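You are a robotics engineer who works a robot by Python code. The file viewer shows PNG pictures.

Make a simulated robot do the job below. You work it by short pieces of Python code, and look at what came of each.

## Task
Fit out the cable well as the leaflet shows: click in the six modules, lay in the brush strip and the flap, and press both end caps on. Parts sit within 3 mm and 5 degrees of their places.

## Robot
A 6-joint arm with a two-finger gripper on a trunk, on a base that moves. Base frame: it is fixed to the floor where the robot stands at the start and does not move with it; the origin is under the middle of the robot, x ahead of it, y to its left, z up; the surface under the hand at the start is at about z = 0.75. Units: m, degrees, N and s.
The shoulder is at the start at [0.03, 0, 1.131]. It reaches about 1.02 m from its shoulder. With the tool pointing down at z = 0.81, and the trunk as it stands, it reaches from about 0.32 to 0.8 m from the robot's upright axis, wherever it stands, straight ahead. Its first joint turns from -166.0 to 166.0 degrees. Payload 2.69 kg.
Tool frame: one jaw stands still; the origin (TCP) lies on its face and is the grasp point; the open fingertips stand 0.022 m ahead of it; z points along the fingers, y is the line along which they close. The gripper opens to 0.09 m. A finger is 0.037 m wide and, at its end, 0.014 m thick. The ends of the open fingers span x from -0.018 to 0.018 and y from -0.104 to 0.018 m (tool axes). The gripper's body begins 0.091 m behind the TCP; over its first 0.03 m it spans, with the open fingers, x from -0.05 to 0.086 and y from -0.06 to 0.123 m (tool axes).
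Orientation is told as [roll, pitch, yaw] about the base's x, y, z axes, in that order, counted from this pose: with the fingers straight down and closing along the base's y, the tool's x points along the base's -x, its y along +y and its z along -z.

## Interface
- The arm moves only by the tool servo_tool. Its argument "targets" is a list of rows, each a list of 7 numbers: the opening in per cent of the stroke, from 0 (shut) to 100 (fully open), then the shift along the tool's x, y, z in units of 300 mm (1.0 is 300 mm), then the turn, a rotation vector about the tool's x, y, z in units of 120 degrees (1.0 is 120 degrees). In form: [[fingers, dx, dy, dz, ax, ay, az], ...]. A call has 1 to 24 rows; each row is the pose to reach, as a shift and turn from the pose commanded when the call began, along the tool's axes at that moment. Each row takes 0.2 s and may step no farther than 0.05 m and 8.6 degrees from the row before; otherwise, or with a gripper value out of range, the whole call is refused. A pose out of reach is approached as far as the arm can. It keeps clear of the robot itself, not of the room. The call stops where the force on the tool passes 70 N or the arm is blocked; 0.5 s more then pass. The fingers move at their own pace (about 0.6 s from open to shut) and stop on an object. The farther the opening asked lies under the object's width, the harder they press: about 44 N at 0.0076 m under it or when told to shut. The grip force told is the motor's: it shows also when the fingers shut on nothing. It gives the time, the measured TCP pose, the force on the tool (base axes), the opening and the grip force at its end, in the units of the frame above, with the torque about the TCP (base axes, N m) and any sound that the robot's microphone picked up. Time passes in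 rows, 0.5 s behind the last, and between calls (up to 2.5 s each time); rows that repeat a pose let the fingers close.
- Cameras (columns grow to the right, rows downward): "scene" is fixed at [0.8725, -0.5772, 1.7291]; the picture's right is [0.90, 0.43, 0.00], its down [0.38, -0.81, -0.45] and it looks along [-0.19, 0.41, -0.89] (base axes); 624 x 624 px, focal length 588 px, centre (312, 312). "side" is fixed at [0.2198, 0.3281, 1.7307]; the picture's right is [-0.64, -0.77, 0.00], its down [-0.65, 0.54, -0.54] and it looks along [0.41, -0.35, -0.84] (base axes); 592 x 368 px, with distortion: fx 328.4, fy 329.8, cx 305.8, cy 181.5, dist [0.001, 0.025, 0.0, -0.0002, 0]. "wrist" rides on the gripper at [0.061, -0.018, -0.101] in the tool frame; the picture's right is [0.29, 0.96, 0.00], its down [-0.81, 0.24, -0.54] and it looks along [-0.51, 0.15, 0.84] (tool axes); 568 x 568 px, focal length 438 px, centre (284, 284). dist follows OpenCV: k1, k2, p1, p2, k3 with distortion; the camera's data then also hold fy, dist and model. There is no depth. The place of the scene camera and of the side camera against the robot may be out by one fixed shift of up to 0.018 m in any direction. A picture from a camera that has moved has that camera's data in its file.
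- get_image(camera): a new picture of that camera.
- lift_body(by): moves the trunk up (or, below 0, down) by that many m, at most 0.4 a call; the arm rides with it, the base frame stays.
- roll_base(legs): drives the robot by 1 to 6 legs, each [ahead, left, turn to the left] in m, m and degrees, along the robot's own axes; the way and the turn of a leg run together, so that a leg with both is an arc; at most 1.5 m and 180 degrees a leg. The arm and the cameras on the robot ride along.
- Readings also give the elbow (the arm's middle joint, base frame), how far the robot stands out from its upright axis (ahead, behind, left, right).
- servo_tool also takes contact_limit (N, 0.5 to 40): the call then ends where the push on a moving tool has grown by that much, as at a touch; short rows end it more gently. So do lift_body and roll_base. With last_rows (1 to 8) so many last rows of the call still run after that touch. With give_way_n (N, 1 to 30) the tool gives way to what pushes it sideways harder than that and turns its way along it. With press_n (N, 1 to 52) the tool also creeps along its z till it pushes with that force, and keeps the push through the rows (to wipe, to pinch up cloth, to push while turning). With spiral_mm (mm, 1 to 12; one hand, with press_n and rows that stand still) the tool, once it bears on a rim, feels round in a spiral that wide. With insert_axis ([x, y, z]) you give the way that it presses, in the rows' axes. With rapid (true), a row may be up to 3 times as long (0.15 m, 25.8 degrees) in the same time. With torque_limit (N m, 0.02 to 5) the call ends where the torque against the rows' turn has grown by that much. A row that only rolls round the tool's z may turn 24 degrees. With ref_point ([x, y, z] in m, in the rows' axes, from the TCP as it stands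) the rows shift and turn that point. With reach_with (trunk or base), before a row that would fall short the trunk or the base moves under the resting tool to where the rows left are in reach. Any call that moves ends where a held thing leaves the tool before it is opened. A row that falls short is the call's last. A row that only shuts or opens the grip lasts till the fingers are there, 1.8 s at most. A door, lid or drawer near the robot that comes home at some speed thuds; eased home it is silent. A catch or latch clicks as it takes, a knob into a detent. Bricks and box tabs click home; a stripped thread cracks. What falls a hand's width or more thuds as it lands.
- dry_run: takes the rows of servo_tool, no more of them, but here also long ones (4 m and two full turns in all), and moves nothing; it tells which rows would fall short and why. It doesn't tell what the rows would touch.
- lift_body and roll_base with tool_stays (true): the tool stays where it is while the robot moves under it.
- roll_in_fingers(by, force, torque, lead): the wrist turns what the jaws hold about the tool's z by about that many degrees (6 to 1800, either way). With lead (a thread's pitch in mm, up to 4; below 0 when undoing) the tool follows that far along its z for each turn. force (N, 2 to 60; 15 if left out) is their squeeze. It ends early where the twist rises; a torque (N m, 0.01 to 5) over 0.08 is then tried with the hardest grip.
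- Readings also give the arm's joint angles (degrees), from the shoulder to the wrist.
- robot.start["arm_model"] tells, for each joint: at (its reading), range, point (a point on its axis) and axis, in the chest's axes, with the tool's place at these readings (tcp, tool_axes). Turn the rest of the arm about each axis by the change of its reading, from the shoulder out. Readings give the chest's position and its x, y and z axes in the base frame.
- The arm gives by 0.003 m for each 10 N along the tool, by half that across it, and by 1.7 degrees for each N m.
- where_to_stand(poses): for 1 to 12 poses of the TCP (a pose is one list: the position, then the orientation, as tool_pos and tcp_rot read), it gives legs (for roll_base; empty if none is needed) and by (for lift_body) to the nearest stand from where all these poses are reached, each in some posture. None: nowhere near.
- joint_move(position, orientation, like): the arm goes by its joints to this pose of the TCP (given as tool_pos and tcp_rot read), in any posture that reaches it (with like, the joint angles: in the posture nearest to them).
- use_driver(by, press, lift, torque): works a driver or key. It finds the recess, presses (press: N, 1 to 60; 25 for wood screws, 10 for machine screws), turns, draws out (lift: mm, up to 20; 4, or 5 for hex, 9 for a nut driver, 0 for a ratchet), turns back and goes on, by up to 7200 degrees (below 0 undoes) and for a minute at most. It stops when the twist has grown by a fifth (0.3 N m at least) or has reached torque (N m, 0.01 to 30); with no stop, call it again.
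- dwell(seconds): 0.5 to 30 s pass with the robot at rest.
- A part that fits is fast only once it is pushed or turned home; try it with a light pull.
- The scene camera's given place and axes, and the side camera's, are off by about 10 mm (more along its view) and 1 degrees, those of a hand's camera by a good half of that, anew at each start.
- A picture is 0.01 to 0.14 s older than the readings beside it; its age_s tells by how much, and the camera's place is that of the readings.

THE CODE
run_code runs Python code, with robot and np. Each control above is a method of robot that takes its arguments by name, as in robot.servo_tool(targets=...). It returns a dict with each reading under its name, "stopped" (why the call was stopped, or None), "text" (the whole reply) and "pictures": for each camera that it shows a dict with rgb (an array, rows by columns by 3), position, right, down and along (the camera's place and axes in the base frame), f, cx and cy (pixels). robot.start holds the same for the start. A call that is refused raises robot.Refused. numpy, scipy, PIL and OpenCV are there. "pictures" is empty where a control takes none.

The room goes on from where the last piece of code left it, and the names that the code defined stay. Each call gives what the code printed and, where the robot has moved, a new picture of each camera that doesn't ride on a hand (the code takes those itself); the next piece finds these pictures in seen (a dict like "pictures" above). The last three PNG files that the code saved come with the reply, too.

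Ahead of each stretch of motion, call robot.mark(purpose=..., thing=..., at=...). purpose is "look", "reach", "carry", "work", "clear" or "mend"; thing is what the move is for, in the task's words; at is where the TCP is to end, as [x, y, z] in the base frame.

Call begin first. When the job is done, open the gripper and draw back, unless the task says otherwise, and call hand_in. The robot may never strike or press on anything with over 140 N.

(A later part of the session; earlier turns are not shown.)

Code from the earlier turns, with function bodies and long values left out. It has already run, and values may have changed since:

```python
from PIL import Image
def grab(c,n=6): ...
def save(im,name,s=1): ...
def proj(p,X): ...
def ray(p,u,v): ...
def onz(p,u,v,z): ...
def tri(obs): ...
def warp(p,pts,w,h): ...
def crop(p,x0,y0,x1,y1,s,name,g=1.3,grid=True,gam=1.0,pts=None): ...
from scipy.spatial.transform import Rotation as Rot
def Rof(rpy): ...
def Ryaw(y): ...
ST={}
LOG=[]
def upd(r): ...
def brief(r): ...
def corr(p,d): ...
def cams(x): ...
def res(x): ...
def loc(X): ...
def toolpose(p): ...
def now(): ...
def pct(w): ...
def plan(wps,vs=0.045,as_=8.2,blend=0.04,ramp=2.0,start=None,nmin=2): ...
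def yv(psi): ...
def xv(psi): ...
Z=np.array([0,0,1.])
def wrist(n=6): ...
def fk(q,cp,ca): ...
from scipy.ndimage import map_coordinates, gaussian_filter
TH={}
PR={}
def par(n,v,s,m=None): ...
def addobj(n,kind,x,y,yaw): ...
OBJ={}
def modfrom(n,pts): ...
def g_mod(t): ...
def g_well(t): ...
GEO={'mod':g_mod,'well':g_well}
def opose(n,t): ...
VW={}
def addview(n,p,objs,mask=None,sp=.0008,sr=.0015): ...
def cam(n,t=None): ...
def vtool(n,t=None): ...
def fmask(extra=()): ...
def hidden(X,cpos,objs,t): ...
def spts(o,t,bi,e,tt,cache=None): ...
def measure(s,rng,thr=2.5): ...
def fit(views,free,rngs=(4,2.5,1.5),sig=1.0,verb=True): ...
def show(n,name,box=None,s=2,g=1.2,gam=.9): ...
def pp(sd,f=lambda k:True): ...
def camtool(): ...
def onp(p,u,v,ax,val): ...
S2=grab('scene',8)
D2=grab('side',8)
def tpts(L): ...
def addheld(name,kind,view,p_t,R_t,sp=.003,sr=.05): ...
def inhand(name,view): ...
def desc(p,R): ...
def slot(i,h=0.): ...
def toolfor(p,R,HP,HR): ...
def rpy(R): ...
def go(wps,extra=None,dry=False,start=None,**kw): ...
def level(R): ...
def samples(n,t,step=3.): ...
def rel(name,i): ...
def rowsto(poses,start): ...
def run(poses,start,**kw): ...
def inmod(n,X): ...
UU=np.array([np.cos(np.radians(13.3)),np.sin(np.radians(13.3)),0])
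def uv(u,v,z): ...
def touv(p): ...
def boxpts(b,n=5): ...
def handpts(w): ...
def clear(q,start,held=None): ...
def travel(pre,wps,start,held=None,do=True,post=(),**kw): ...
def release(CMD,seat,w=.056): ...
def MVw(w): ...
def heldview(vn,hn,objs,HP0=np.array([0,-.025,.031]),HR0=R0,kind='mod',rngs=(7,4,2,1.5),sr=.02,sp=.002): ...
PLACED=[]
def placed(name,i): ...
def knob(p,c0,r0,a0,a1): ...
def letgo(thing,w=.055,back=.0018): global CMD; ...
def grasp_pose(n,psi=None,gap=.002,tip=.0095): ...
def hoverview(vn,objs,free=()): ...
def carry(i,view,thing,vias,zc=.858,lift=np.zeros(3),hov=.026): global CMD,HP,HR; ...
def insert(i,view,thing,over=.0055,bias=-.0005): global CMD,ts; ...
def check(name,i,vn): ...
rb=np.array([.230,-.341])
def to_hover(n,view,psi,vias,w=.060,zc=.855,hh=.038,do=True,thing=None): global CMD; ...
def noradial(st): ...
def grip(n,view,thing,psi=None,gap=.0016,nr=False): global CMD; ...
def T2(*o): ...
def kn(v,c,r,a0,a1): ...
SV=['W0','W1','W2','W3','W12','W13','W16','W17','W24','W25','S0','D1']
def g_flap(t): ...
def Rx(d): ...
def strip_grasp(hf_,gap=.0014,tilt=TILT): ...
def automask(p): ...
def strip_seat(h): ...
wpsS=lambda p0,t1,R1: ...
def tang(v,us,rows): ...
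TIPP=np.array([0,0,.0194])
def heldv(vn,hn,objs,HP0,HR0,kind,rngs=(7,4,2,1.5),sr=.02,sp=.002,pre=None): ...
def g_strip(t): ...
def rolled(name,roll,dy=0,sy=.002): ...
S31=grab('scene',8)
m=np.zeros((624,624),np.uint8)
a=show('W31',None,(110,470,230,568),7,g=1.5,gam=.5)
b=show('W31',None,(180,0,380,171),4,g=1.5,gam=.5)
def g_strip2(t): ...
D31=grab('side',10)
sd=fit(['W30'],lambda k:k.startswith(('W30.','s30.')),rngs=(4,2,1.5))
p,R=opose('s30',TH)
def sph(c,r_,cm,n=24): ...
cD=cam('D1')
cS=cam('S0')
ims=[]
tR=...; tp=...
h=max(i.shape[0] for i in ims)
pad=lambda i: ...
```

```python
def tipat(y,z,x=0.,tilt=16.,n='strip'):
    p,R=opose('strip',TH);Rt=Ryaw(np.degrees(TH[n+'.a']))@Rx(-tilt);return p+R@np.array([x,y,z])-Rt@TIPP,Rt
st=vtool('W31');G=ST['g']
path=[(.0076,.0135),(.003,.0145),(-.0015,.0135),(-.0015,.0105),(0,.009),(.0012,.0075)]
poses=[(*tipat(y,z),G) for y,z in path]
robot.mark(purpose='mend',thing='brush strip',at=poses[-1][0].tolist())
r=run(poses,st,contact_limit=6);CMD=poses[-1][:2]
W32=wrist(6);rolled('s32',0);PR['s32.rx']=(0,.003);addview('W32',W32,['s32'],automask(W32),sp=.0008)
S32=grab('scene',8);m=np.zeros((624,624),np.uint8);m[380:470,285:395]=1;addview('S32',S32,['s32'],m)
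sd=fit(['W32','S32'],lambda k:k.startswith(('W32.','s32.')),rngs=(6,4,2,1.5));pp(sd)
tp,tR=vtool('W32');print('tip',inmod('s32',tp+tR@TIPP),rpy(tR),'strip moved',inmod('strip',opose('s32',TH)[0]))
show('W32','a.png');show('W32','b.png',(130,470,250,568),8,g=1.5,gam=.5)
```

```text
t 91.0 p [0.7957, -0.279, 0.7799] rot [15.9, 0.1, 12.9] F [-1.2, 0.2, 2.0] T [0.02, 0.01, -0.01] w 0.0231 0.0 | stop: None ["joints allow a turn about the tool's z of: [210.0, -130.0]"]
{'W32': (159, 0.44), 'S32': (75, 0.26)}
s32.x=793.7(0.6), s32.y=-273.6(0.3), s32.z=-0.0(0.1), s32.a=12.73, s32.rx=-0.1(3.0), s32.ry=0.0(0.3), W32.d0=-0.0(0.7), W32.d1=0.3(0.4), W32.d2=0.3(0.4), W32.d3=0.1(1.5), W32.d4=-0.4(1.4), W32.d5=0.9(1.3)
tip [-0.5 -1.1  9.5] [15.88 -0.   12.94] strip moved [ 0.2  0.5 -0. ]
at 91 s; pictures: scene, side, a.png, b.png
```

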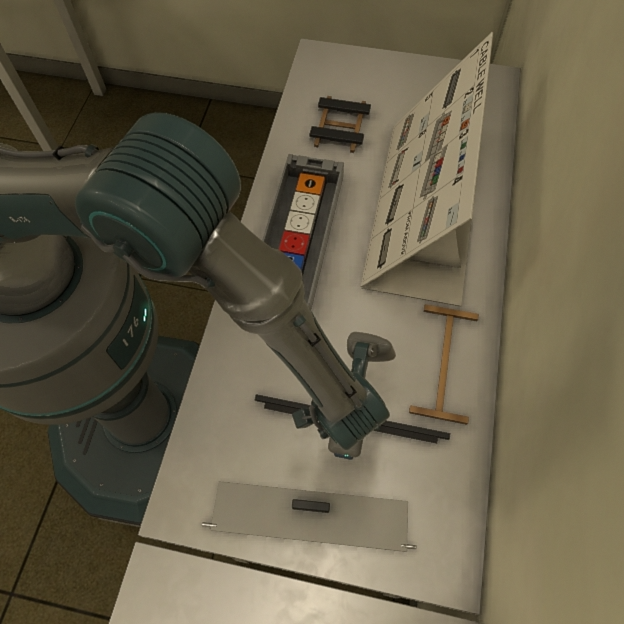

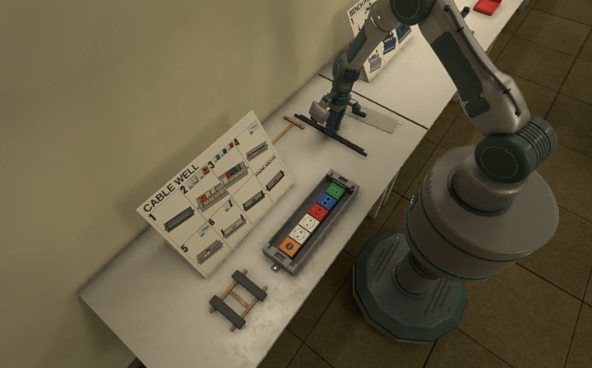

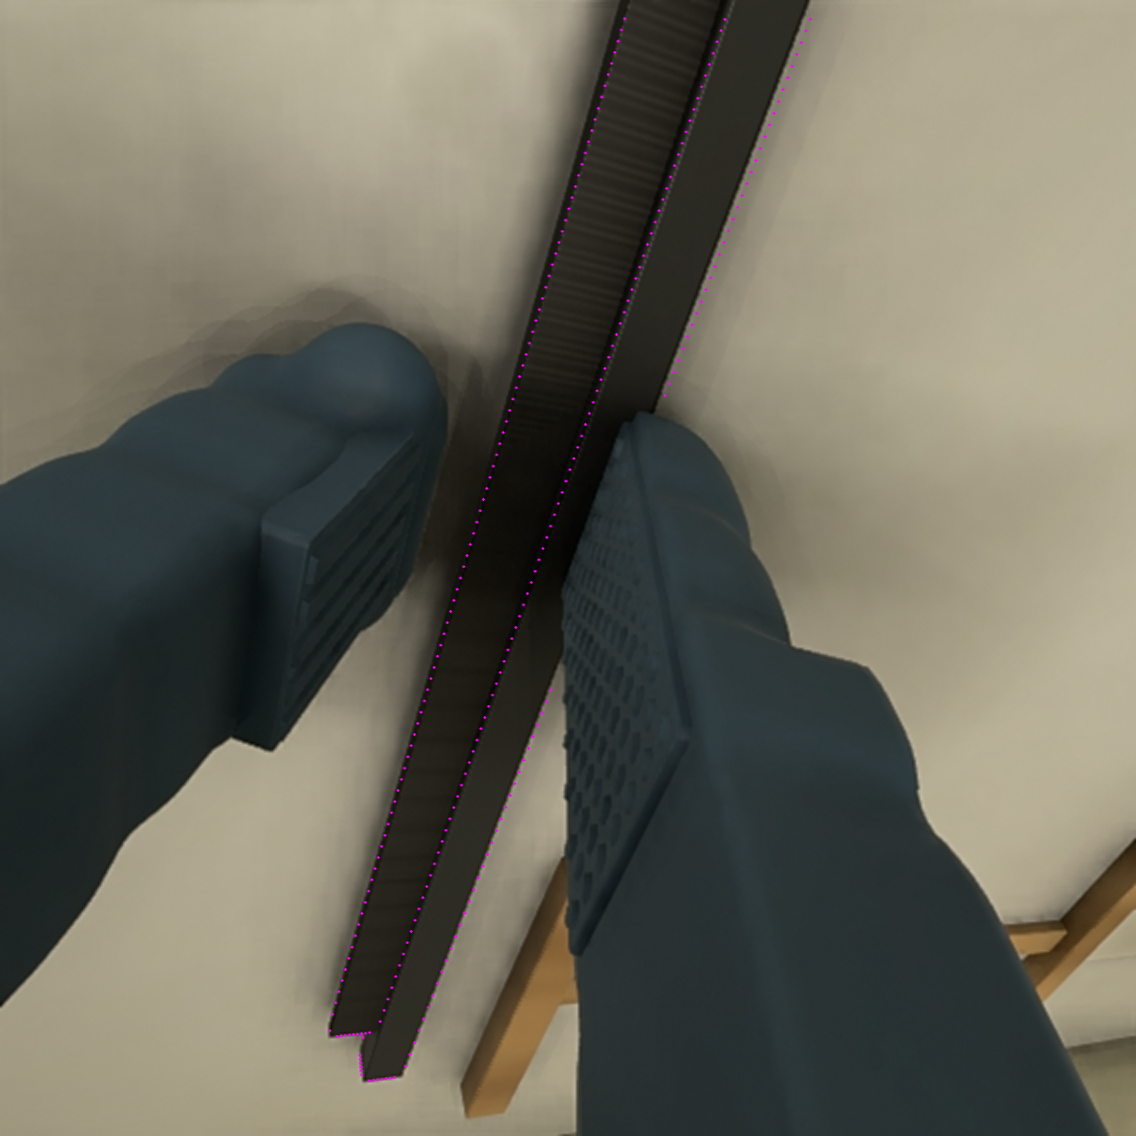

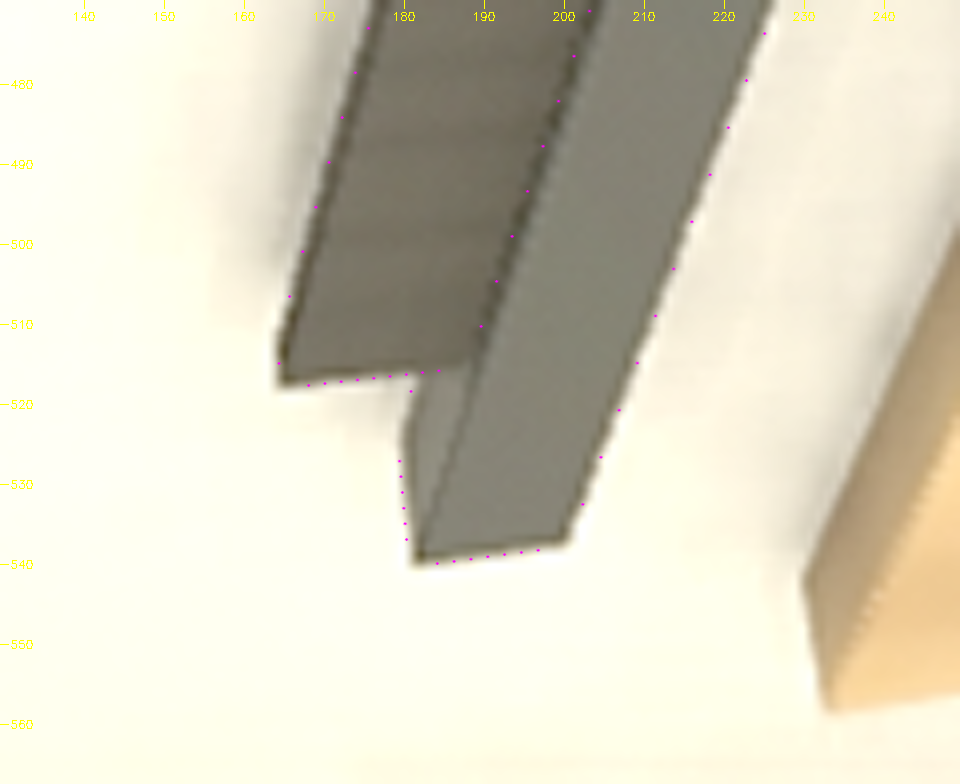

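```python
_measure=measure
def measure(s,rng,thr=2.5):
    if OBJ[s['o']] not in('strip','cap'): return _measure(s,rng,thr)
    V=VW[s['v']]
    if 'lin' not in V: V['lin']=gaussian_filter(V['p']['rgb'].astype(np.float32).mean(2),.5)
    im=V['lin'];ds=np.arange(-rng-1.5,rng+1.51,.25);tg=np.stack([s['n'][:,1],-s['n'][:,0]],1);pr=0
    for k in (-1,0,1):
        P=s['uv'][:,None]+ds[None,:,None]*s['n'][:,None]+k*tg[:,None];pr=pr+map_coordinates(im,[P[...,1],P[...,0]],order=1,mode='nearest')/3
    g=abs(pr[:,4:]-pr[:,:-4]);dd=ds[2:-2];j=g.argmax(1);i=np.arange(len(j));ok=(g[i,j]>V.get('thr',13))&(j>1)&(j<g.shape[1]-2)
    jj=np.clip(j[:,None]+np.arange(-4,5),0,g.shape[1]-1);gw=np.maximum(g[i[:,None],jj]-.5*g[i,j][:,None],0)+1e-9;off=(gw*dd[jj]).sum(1)/gw.sum(1)
    r={k:(v[ok] if isinstance(v,np.ndarray) else v) for k,v in s.items()}
    r['m']=r['uv']+r['n']*off[ok,None];r['w']=np.clip(g[i,j][ok]/25,.25,1);return r
geo=('sL','sw','sh','bL','bw','b0','b1')
SV2=SV+['W28','W29']
sd=fit(SV2,lambda k:k.startswith(('strip.','W28.','W29.')) or k in geo,rngs=(3,2));pp(sd)
rolled('s32',0);PR['s32.rx']=(0,.001)
sd=fit(['W32','S32'],lambda k:k.startswith(('W32.','s32.')),rngs=(5,3,2));pp(sd)
tp,tR=vtool('W32');print('tip',inmod('s32',tp+tR@TIPP),rpy(tR),'strip moved',inmod('strip',opose('s32',TH)[0]),'cmd tip',inmod('s32',CMD[0]+CMD[1]@TIPP))
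tp,tR=vtool('W29');print('W29 tip',inmod('strip',tp+tR@TIPP))
show('W32','a.png',(250,0,450,230),5,g=1.5,gam=.6)
```

```text
{'W0': (1397, 0.2), 'W1': (968, 0.16), 'W2': (1134, 0.14), 'W3': (465, 0.12), 'W12': (483, 0.11), 'W13': (505, 0.14), 'W16': (495, 0.11), 'W17': (424, 0.12), 'W24': (553, 0.17), 'W25': (538, 0.12), 'S0': (1112, 0.17), 'D1': (521, 0.27), 'W28': (136, 0.08), 'W29': (123, 0.07)}
sL=168.3(0.1), sw=4.9(0.0), sh=8.4(0.1), bL=148.8(0.1), bw=15.9(0.1), b0=3.8(0.2), b1=6.7(0.1), strip.x=793.7(0.1), strip.y=-274.1(0.0), strip.a=12.79, W28.d0=-0.3(0.6), W28.d1=0.6(0.2), W28.d2=-0.7(0.4), W28.d3=0.1(1.5), W28.d4=0.4(1.4), W28.d5=-1.5(0.6), W29.d0=-0.2(0.6), W29.d1=1.9(0.2), W29.d2=0.7(0.3), W29.d3=0.1(1.5), W29.d4=-0.0(1.3), W29.d5=-1.8(0.6)
{'W32': (103, 0.06), 'S32': (55, 0.07)}
s32.x=793.6(0.6), s32.y=-273.9(0.3), s32.z=0.0(0.1), s32.a=12.93, s32.rx=0.0(1.0), s32.ry=0.0(0.3), W32.d0=-0.0(0.6), W32.d1=0.8(0.3), W32.d2=0.0(0.3), W32.d3=0.1(1.5), W32.d4=-0.2(1.3), W32.d5=-0.2(1.2)
tip [-0.2 -0.3  9.3] [15.88  0.01 12.87] strip moved [-0.   0.2  0. ] cmd tip [0.  1.  7.5]
W29 tip [-0.7  6.7 -0.4]
at 91 s; pictures: a.png
```

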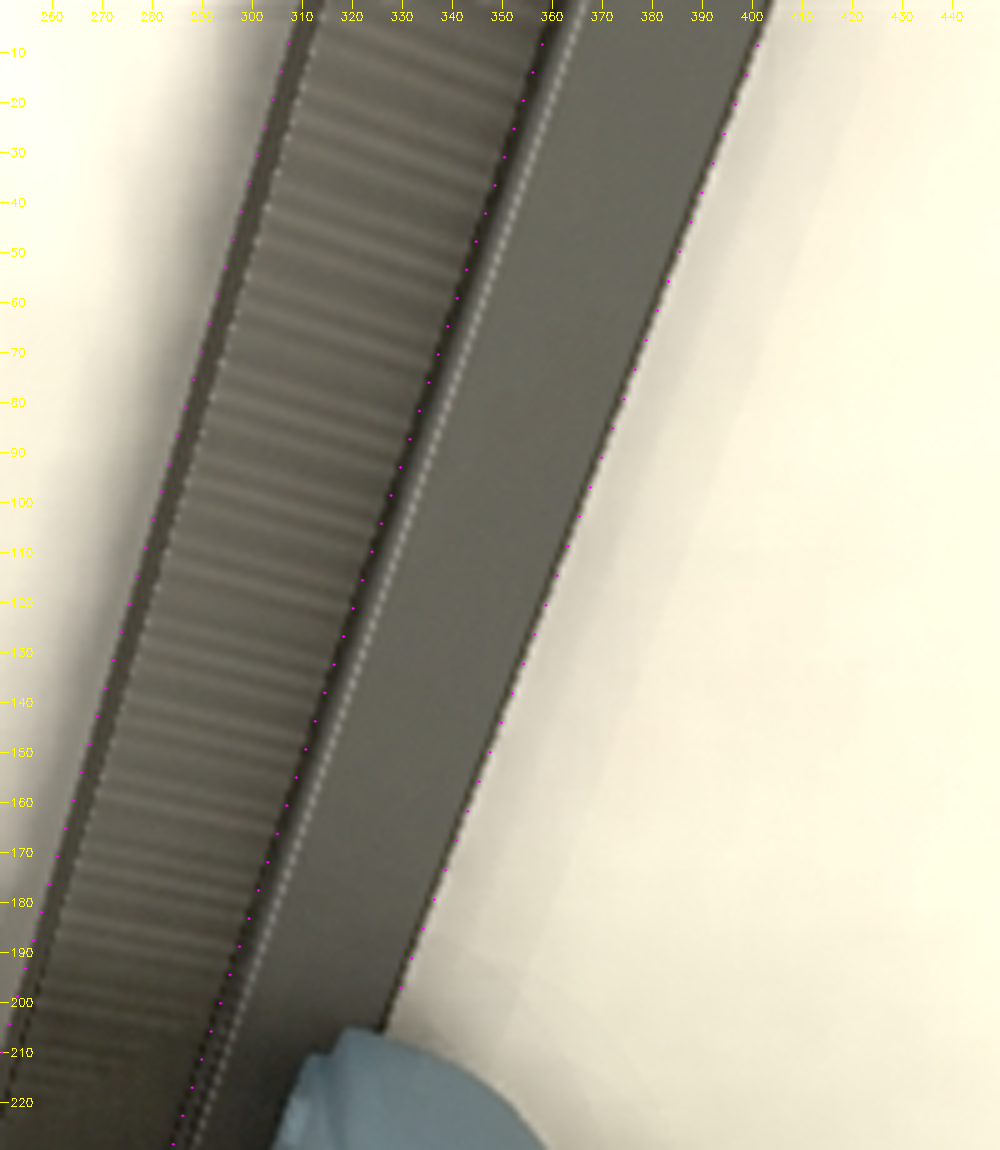

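```python
for k in ('x','y','a'): TH['sold.'+k]=TH['strip.'+k]
def tipat(y,z,x=0.,tilt=16.,n='s32'):
    p,R=opose(n,TH);Rt=Ryaw(np.degrees(TH[n+'.a']))@Rx(-tilt);return p+R@np.array([x,y,z])-Rt@TIPP,Rt
st=(tipat(0.0,.0080)[0],vtool('W32')[1]);G=ST['g']
path=[(.0005,.0115),(.0045,.0125),(.0083,.012),(.0083,.009),(.0083,.0065),(.0083,.005),(.0083,.004),(.0083,.003),(.0083,.002),(.0083,.001)]
poses=[(*tipat(y,z),G) for y,z in path]
robot.mark(purpose='reach',thing='brush strip',at=tipat(.0083,.0035)[0].tolist())
r=run(poses,st,contact_limit=4);CMD=poses[-1][:2];print(r['text'])
W33=wrist(6);addview('W33',W33,['s32'],automask(W33),sp=.0008)
sd=fit(['W33'],lambda k:k.startswith(('W33.',)),rngs=(6,4,2));pp(sd)
tp,tR=vtool('W33');print('tip',inmod('s32',tp+tR@TIPP),rpy(tR));print('F tool',tR.T@np.array(r['wrist_force']),'T tool',tR.T@np.array(r['torque']))
show('W33','a.png');show('W33','b.png',(110,470,230,568),8,g=1.5,gam=.5)
```

```text
t 93.7 p [0.7932, -0.2708, 0.7749] rot [16.4, -0.2, 12.9] F [0.8, 0.8, 1.3] T [-0.03, -0.02, 0.05] w 0.0228 0.0 | stop: stopped in row 10: the force on the tool changed by as much as was asked; the commanded pose now lies on the row's line, as far along as the tool got ["joints allow a turn about the tool's z of: [210.0, -130.0]", "stopped in row 10: the force on the tool changed by as much as was asked; the commanded pose now lies on the row's line, as far along as the tool got"]
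time_s: 93.7
tool_pos: [0.7932, -0.2708, 0.7749]
tcp_rot: [16.4, -0.2, 12.9]
wrist_force: [0.8, 0.8, 1.3]
torque: [-0.03, -0.02, 0.05]
grip_width: 0.0228
gripper_force: 0.0
joint angles: [15.3, 55.0, 0.0, 101.2, 32.3, 31.3, -42.2]
elbow: [0.6147, -0.3353, 1.3295]
joints allow a turn about the tool's z of: [210.0, -130.0]
trunk travel left (down, up): [-0.2, 0.34]
robot x, y, heading: [0.2298, -0.3407, 14.9]
stands out: [0.625, 0.27, 0.27, 0.27]
chest position: [0.2364, -0.3408, 1.131]
chest axes: [[0.9663, 0.2573, -0.0035], [-0.2573, 0.9663, 0.0008], [0.0036, 0.0001, 1.0]]
stopped in row 10: the force on the tool changed by as much as was asked; the commanded pose now lies on the row's line, as far along as the tool got
{'W33': (105, 0.08)}
W33.d0=0.3(0.6), W33.d1=1.0(0.2), W33.d2=1.7(0.3), W33.d3=0.3(1.5), W33.d4=-1.2(1.3), W33.d5=0.5(0.7)
tip [0.6 8.6 2.7] [16.44 -0.19 12.92]
F tool [-0.9631  0.9432 -1.0737] T tool [ 0.0335  0.0019 -0.0517]
at 94 s; pictures: scene, side, a.png, b.png
```

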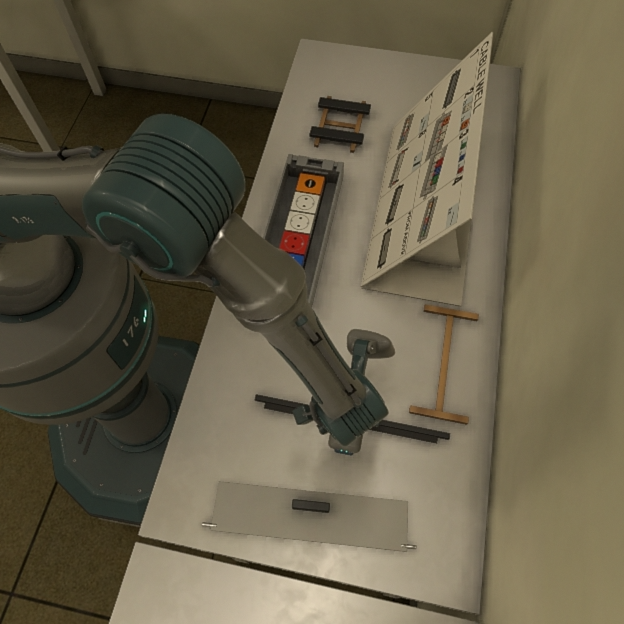

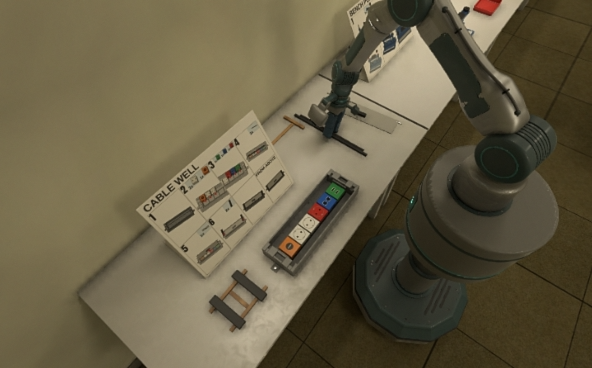

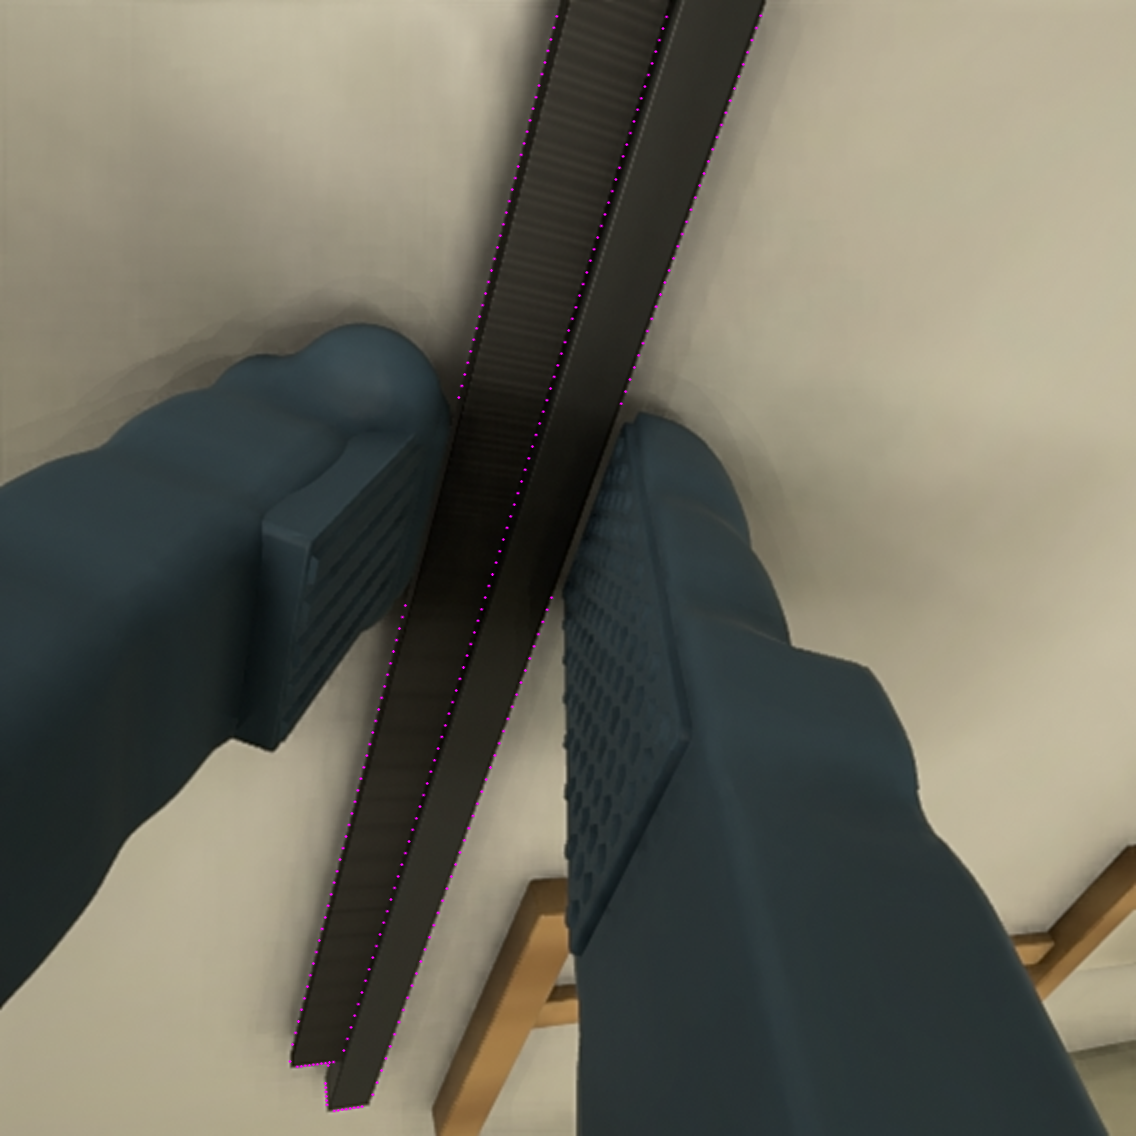

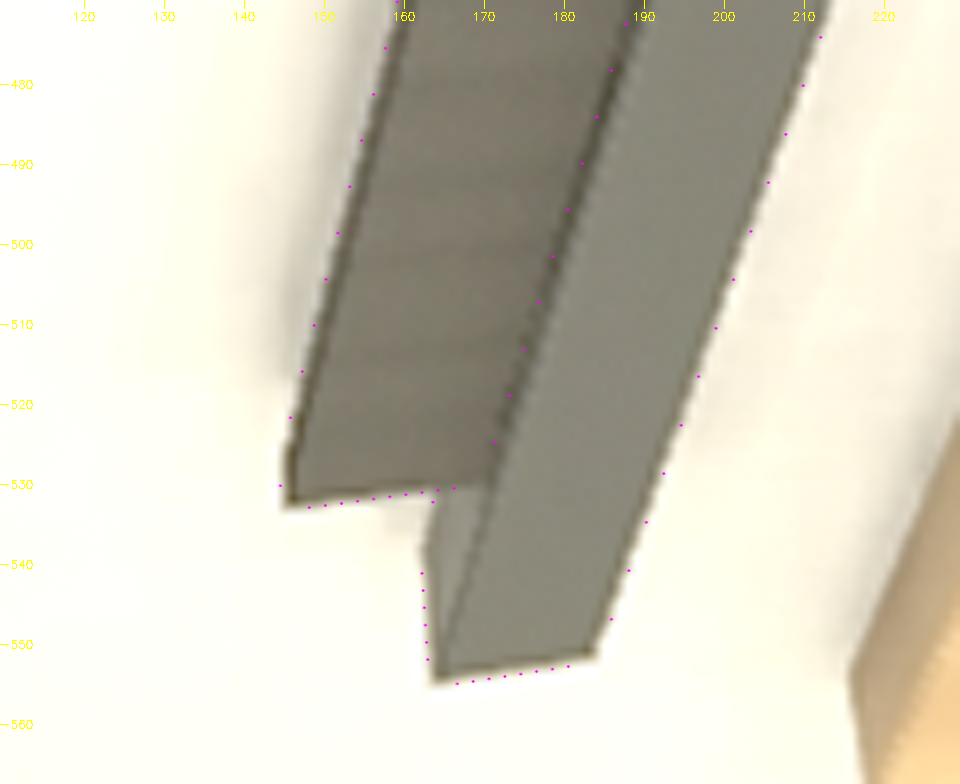

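```python
st=vtool('W33');q=st[0]-.0005*Z
r=run([(q,st[1],pct(.0197)),(q,st[1],pct(.0158))],st);CMD=(q,st[1])
p,R=opose('s32',TH);HPs=st[1].T@(p+.002*R[:,1]-q);HRs=st[1].T@R;print('expect',desc(HPs,HRs))
HP,HR=heldv('W34','h34',[],HPs,HRs,'strip',sr=.02,sp=.001);show('W34','a.png');show('W34','b.png',(110,470,230,568),8,g=1.5,gam=.5)
```

```text
t 94.3 p [0.7922, -0.2712, 0.7737] rot [16.6, -0.3, 13.0] F [0.3, 1.0, 3.1] T [0.06, -0.05, -0.03] w 0.0192 18.3 | stop: None ["joints allow a turn about the tool's z of: [210.0, -130.0]"]
expect (array([ 0.61, -6.93, 19.65]), array([-16.44,   0.19,  -0.02]))
{'W34': (100, 0.06)}
in hand (array([-0.08, -6.83, 19.74]), array([-17.32,   0.1 ,  -0.01])) tool [ 0.7929 -0.2729  0.7727] [16.59 -0.12 13.  ]
W34.d0=-0.3(0.7), W34.d1=-0.1(0.6), W34.d2=0.0(0.6), W34.d3=0.1(1.5), W34.d4=0.0(1.5), W34.d5=-0.0(1.5), h34.x=793.3(0.9), h34.y=-273.8(0.7), h34.z=-0.9(0.7), h34.a=13.00, h34.rx=-12.8(16.3), h34.ry=-0.3(3.9)
at 94 s; pictures: scene, side, a.png, b.png
```

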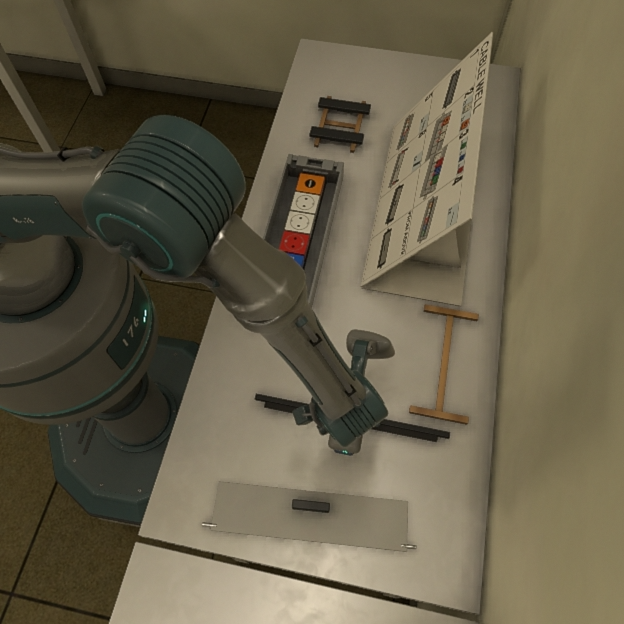

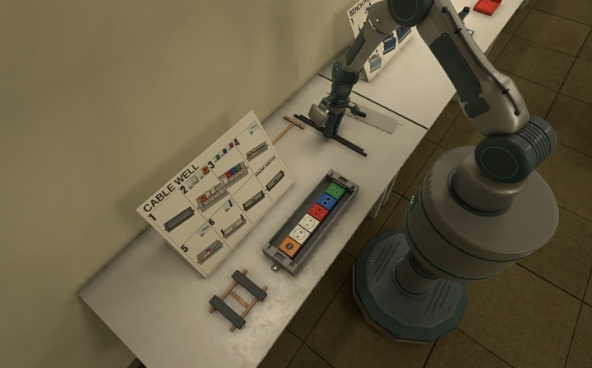

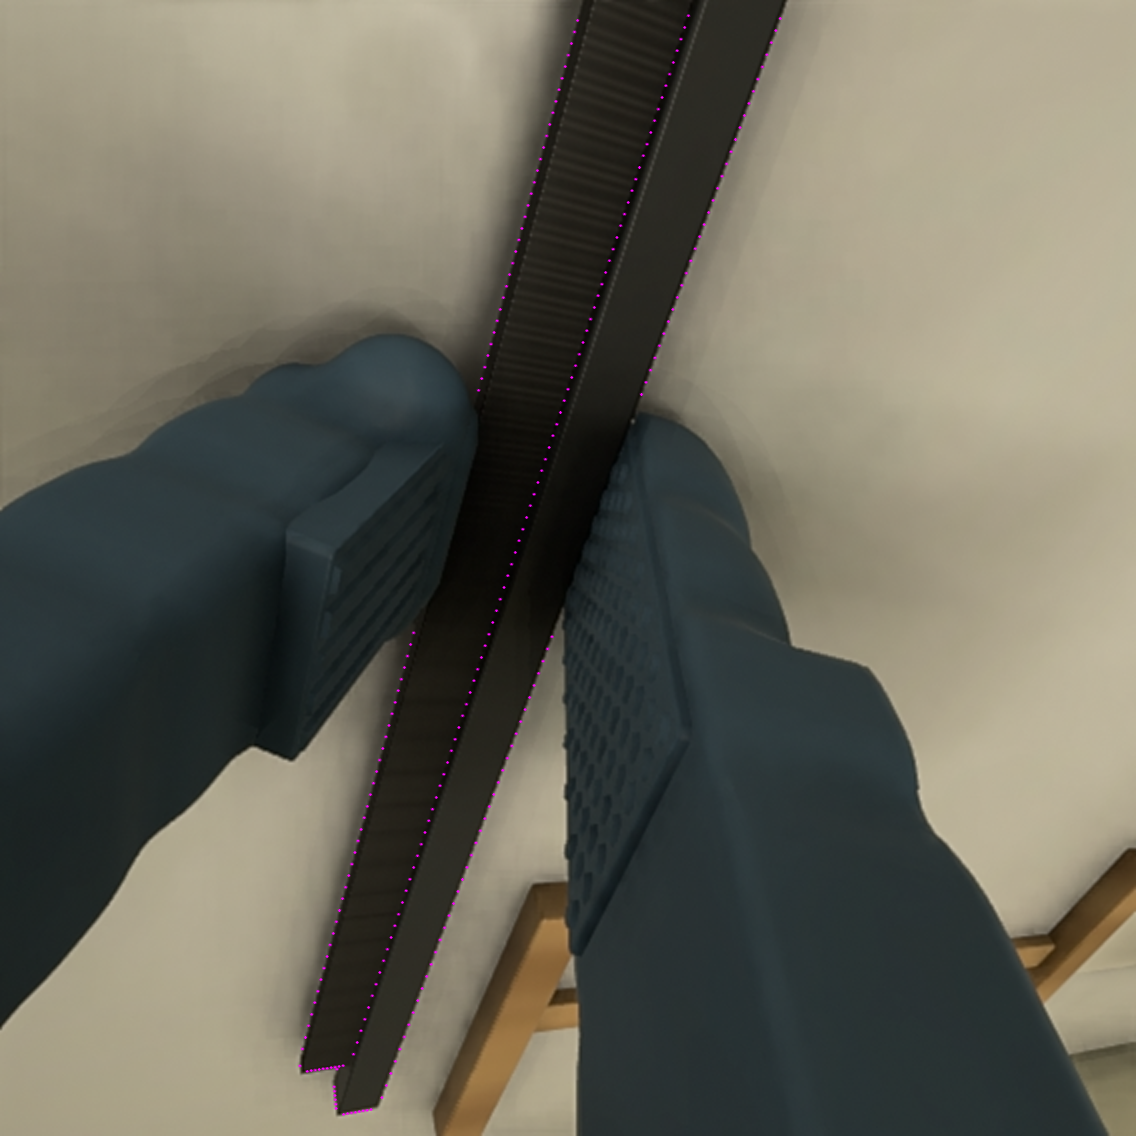

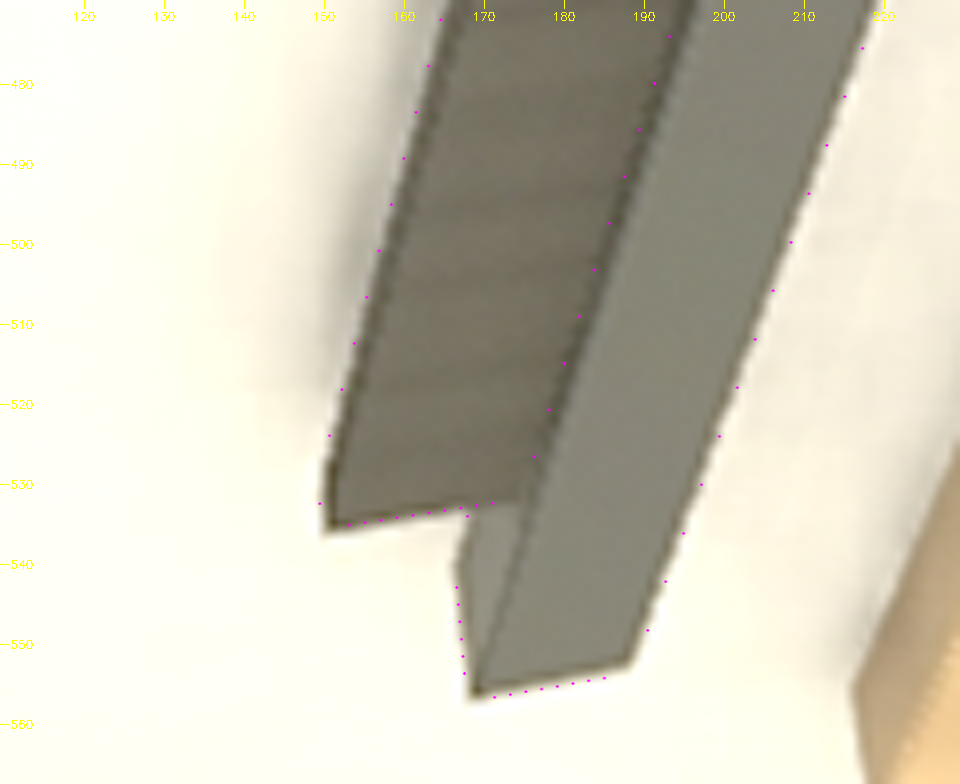

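```python
HP34,HR34=HP,HR
t1,R1=toolfor(*strip_seat(0),HP,HR)
robot.mark(purpose='carry',thing='brush strip',at=t1.tolist())
G=ST['g'];q,Rq=CMD
r=run([(q+.005*Z,Rq,G),(q+.016*Z,Rq,G),(q+.026*Z,Rq,G)],CMD);CMD=(q+.026*Z,Rq)
HP,HR=heldv('W35','h35',[],HP,HR,'strip',sr=.03,sp=.001);show('W35','a.png');show('W35','b.png',(110,470,230,568),8,g=1.5,gam=.5)
```

```text
t 95.3 p [0.7925, -0.2715, 0.7996] rot [16.4, -0.2, 13.0] F [0.3, -0.1, 0.3] T [0.02, -0.01, 0.02] w 0.0192 17.6 | stop: None ["joints allow a turn about the tool's z of: [210.0, -130.0]"]
{'W35': (110, 0.05)}
in hand (array([-0.48, -6.97, 19.63]), array([-18.43,   0.2 ,   0.03])) tool [ 0.7908 -0.2711  0.7985] [16.54 -0.07 13.04]
W35.d0=-0.2(0.7), W35.d1=0.0(0.6), W35.d2=-0.0(0.6), W35.d3=0.0(1.5), W35.d4=0.0(1.5), W35.d5=-0.0(1.5), h35.x=791.6(0.9), h35.y=-272.0(0.7), h35.z=24.9(0.7), h35.a=13.10, h35.rx=-33.1(17.9), h35.ry=2.2(3.6)
at 95 s; pictures: scene, side, a.png, b.png
```

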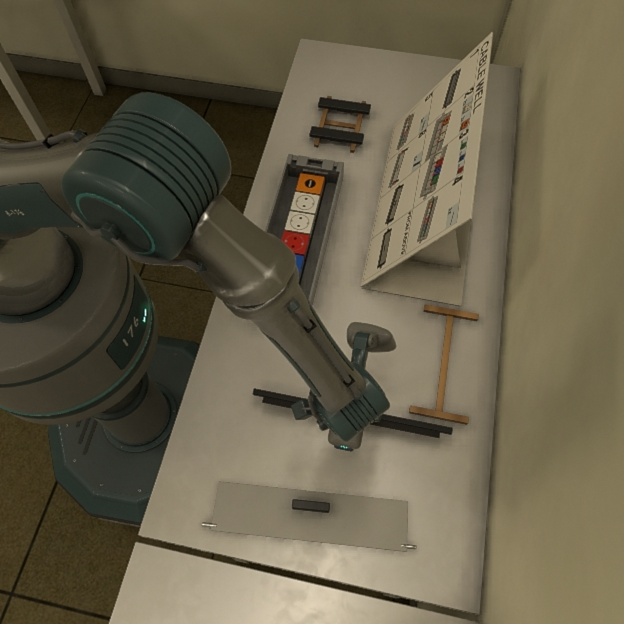

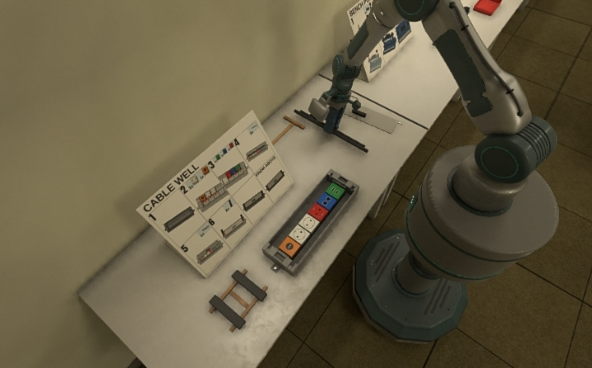

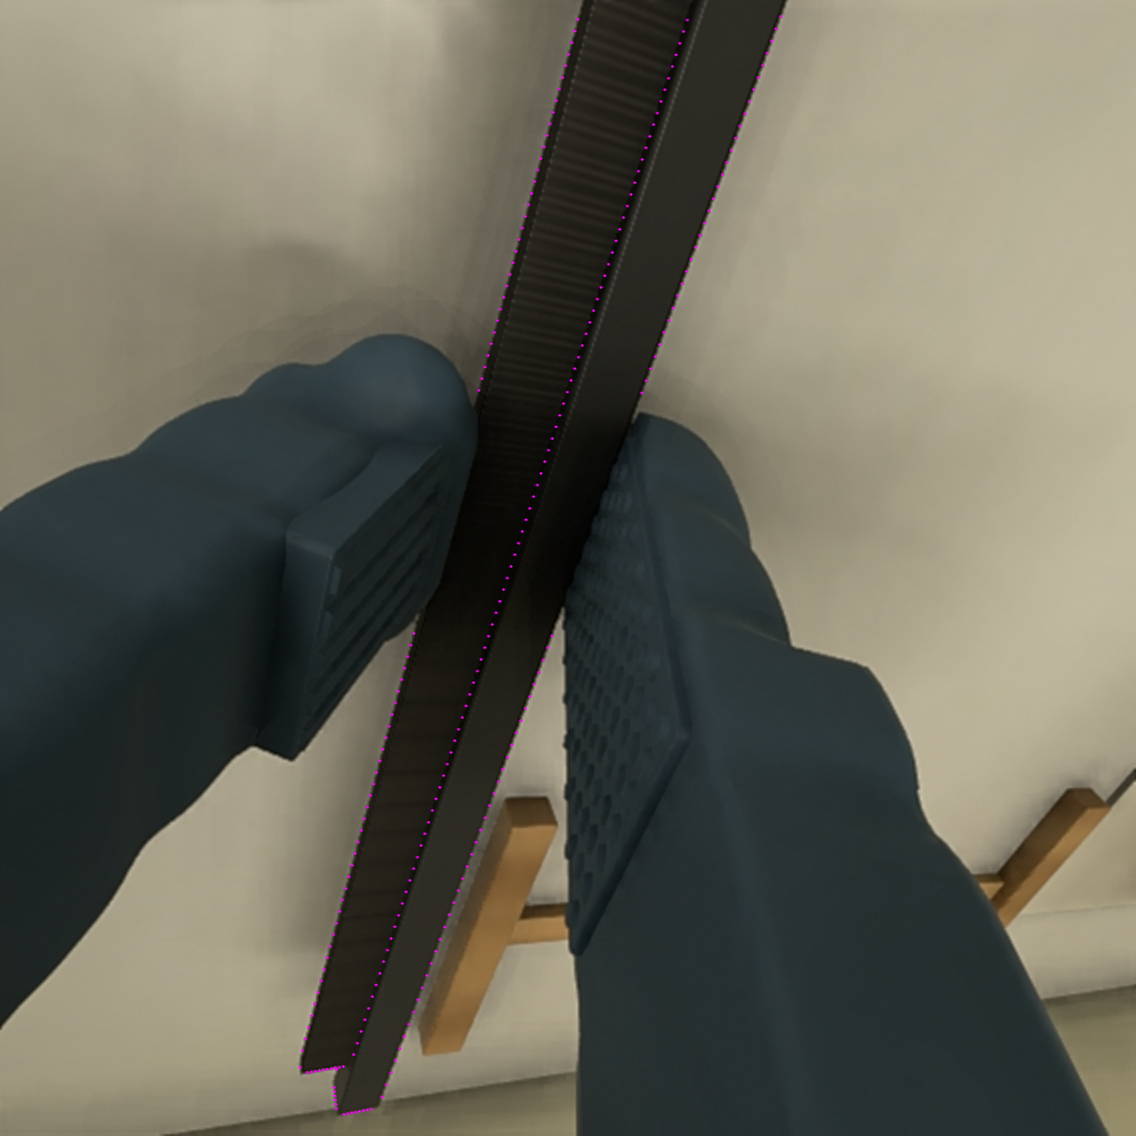

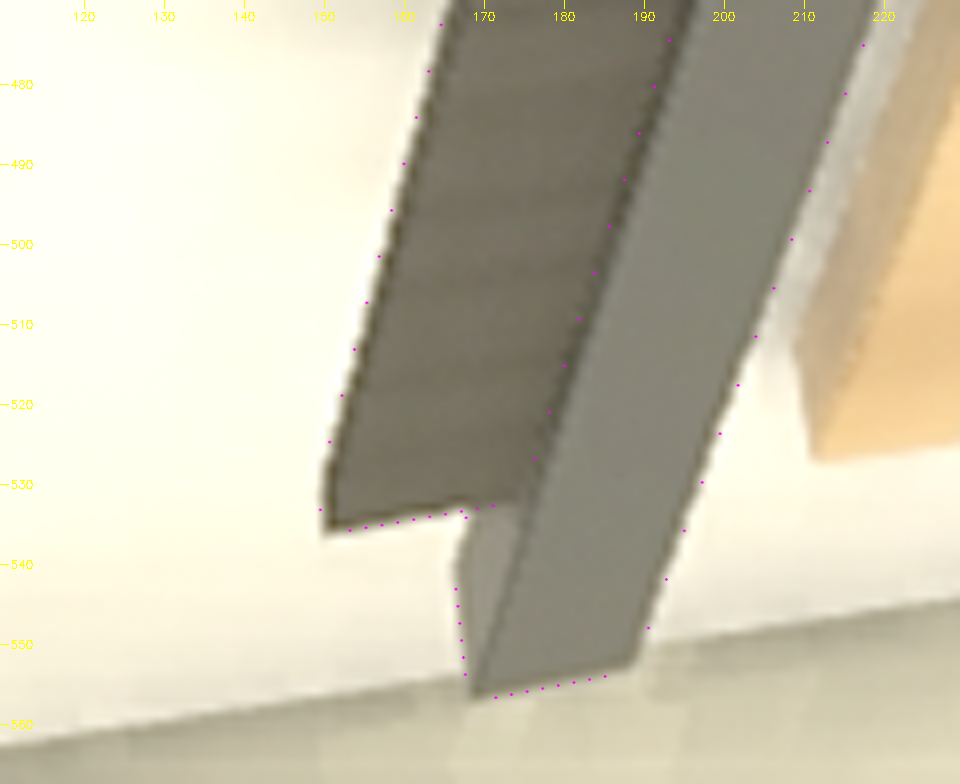

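```python
t1,R1=toolfor(*strip_seat(.020),HP,HR);print(t1,rpy(R1))
heldS=boxpts([-.169,.169,-.016,.005,0,.008],9)@HR.T+HP
st=vtool('W35');st=(CMD[0]*.5+st[0]*.5,st[1])
wps=[(np.r_[st[0][:2],.835]-.01*UU,None,None),(uv(.565,-.36,.85),Ryaw(50)@Rx(-17.5),None),(np.r_[t1[:2],.865],R1,None),(t1,R1,None)]
travel([],wps,st,held=heldS,vs=.04,as_=7.5,do=False)
rows,q=plan(wps,start=st,vs=.04,as_=7.5)
for x in q:
    R=st[1]@Rot.from_rotvec(x[3:6]).as_matrix();Pw=heldS@R.T+x[:3];print(np.round(touv(x[:3]),3),rpy(R),'lowest',round(Pw[:,2].min()-TH['zt'],3),'to robot',round(np.linalg.norm(Pw[:,:2]-rb,axis=1).min(),3))
```

```text
[0.5122 0.004  0.8277] [ 18.43  -0.19 102.81]
rows 15 clear leaflet/wall [0.042 0.072]
every row is in reach
[ 0.704 -0.446  0.814] [16.54 -0.07 13.04] lowest 0.04 to robot 0.394
[ 0.682 -0.435  0.835] [16.66 -0.02 17.79] lowest 0.061 to robot 0.373
[ 0.654 -0.417  0.84 ] [16.85  0.03 25.27] lowest 0.066 to robot 0.349
[ 0.627 -0.4    0.843] [17.05  0.05 32.75] lowest 0.069 to robot 0.329
[ 0.6   -0.383  0.846] [17.24  0.04 40.24] lowest 0.072 to robot 0.311
[ 0.576 -0.362  0.849] [17.43  0.03 47.72] lowest 0.075 to robot 0.298
[ 0.559 -0.335  0.851] [17.59  0.03 55.21] lowest 0.077 to robot 0.292
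[ 0.549 -0.301  0.854] [17.73  0.04 62.69] lowest 0.079 to robot 0.294
[ 0.54  -0.266  0.856] [17.87  0.04 70.17] lowest 0.081 to robot 0.3
[ 0.531 -0.231  0.858] [18.01  0.02 77.66] lowest 0.084 to robot 0.308
[ 0.521 -0.196  0.86 ] [18.14 -0.02 85.14] lowest 0.086 to robot 0.321
[ 0.512 -0.161  0.862] [18.27 -0.08 92.63] lowest 0.088 to robot 0.336
[ 0.503 -0.127  0.861] [ 18.39  -0.16 100.11] lowest 0.087 to robot 0.355
[ 0.499 -0.114  0.838] [ 18.43  -0.19 102.81] lowest 0.064 to robot 0.363
[ 0.499 -0.114  0.828] [ 18.43  -0.19 102.81] lowest 0.054 to robot 0.363
at 95 s; pictures: scene, side
```

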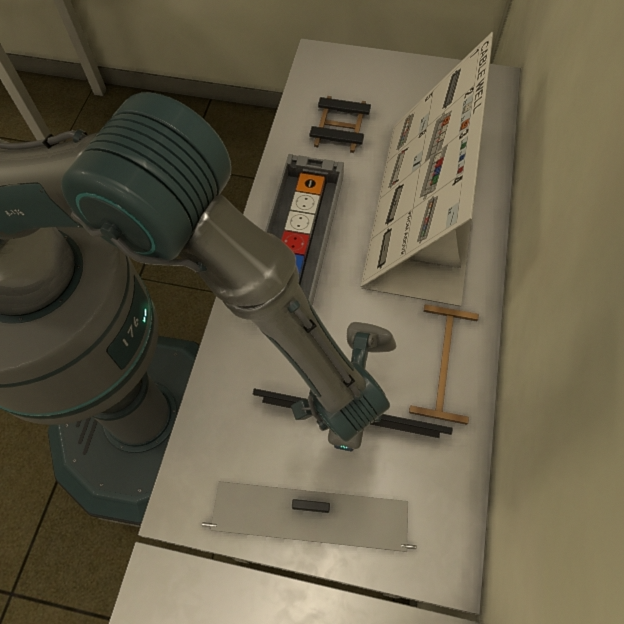

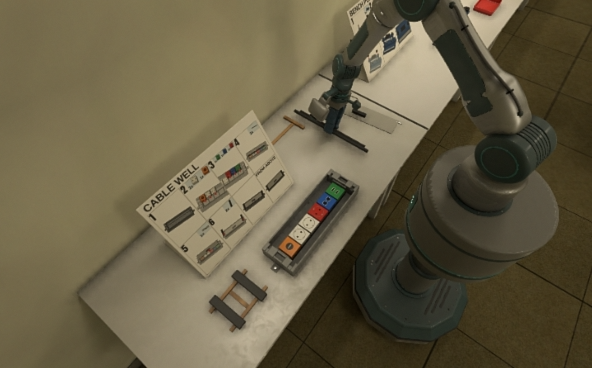

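```python
r=travel([],wps,st,held=heldS,vs=.04,as_=7.5);CMD=(t1,R1);print(r['joint angles'])
HP35,HR35=HP,HR
W36=wrist(8);addview('W36',W36,['well']+PLACED,automask(W36),sp=.001);addheld('h36','strip','W36',HP,HR,sr=.003,sp=.0005);VW['W36']['occ']=['h36']
sd=fit(['W36'],lambda k:k.startswith('W36.'),rngs=(10,6,3,2));pp(sd)
addheld('h36','strip','W36',HP,HR,sr=.003,sp=.0005);VW['W36']['objs'].append('h36');VW['W36']['occ']=[]
def relS(n):
    ps,Rs=strip_seat(0);p,R=opose(n,TH);e=[Rs.T@(p+R@np.array([x,0,0])-ps)*1000 for x in (-.168,0,.168)]
    print('ends/centre in seat frame',np.round(e,2).tolist(),'rot',np.round(np.degrees(Rot.from_matrix(Rs.T@R).as_rotvec()),2))
relS('h36');show('W36','a.png')
```

```text
rows 15 clear leaflet/wall [0.042 0.072]
t 99.3 p [0.5122, 0.0037, 0.8255] rot [18.4, 0.0, 102.9] F [-0.2, 0.8, -0.4] T [0.0, 0.0, 0.01] w 0.0192 17.2 | stop: None ["joints allow a turn about the tool's z of: [240.0, -100.0]"]
[-32.7, 44.6, 0.0, 115.5, 17.7, 36.4, -71.2]
{'W36': (774, 0.34)}
W36.d0=0.2(0.1), W36.d1=-1.3(0.0), W36.d2=0.5(0.1), W36.d3=-4.9(0.6), W36.d4=0.5(1.1), W36.d5=3.7(0.4)
ends/centre in seat frame [[-168.34, -1.63, 19.76], [-0.35, -0.77, 18.25], [167.65, 0.09, 16.74]] rot [0.07 0.52 0.29]
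at 99 s; pictures: scene, side, a.png
```

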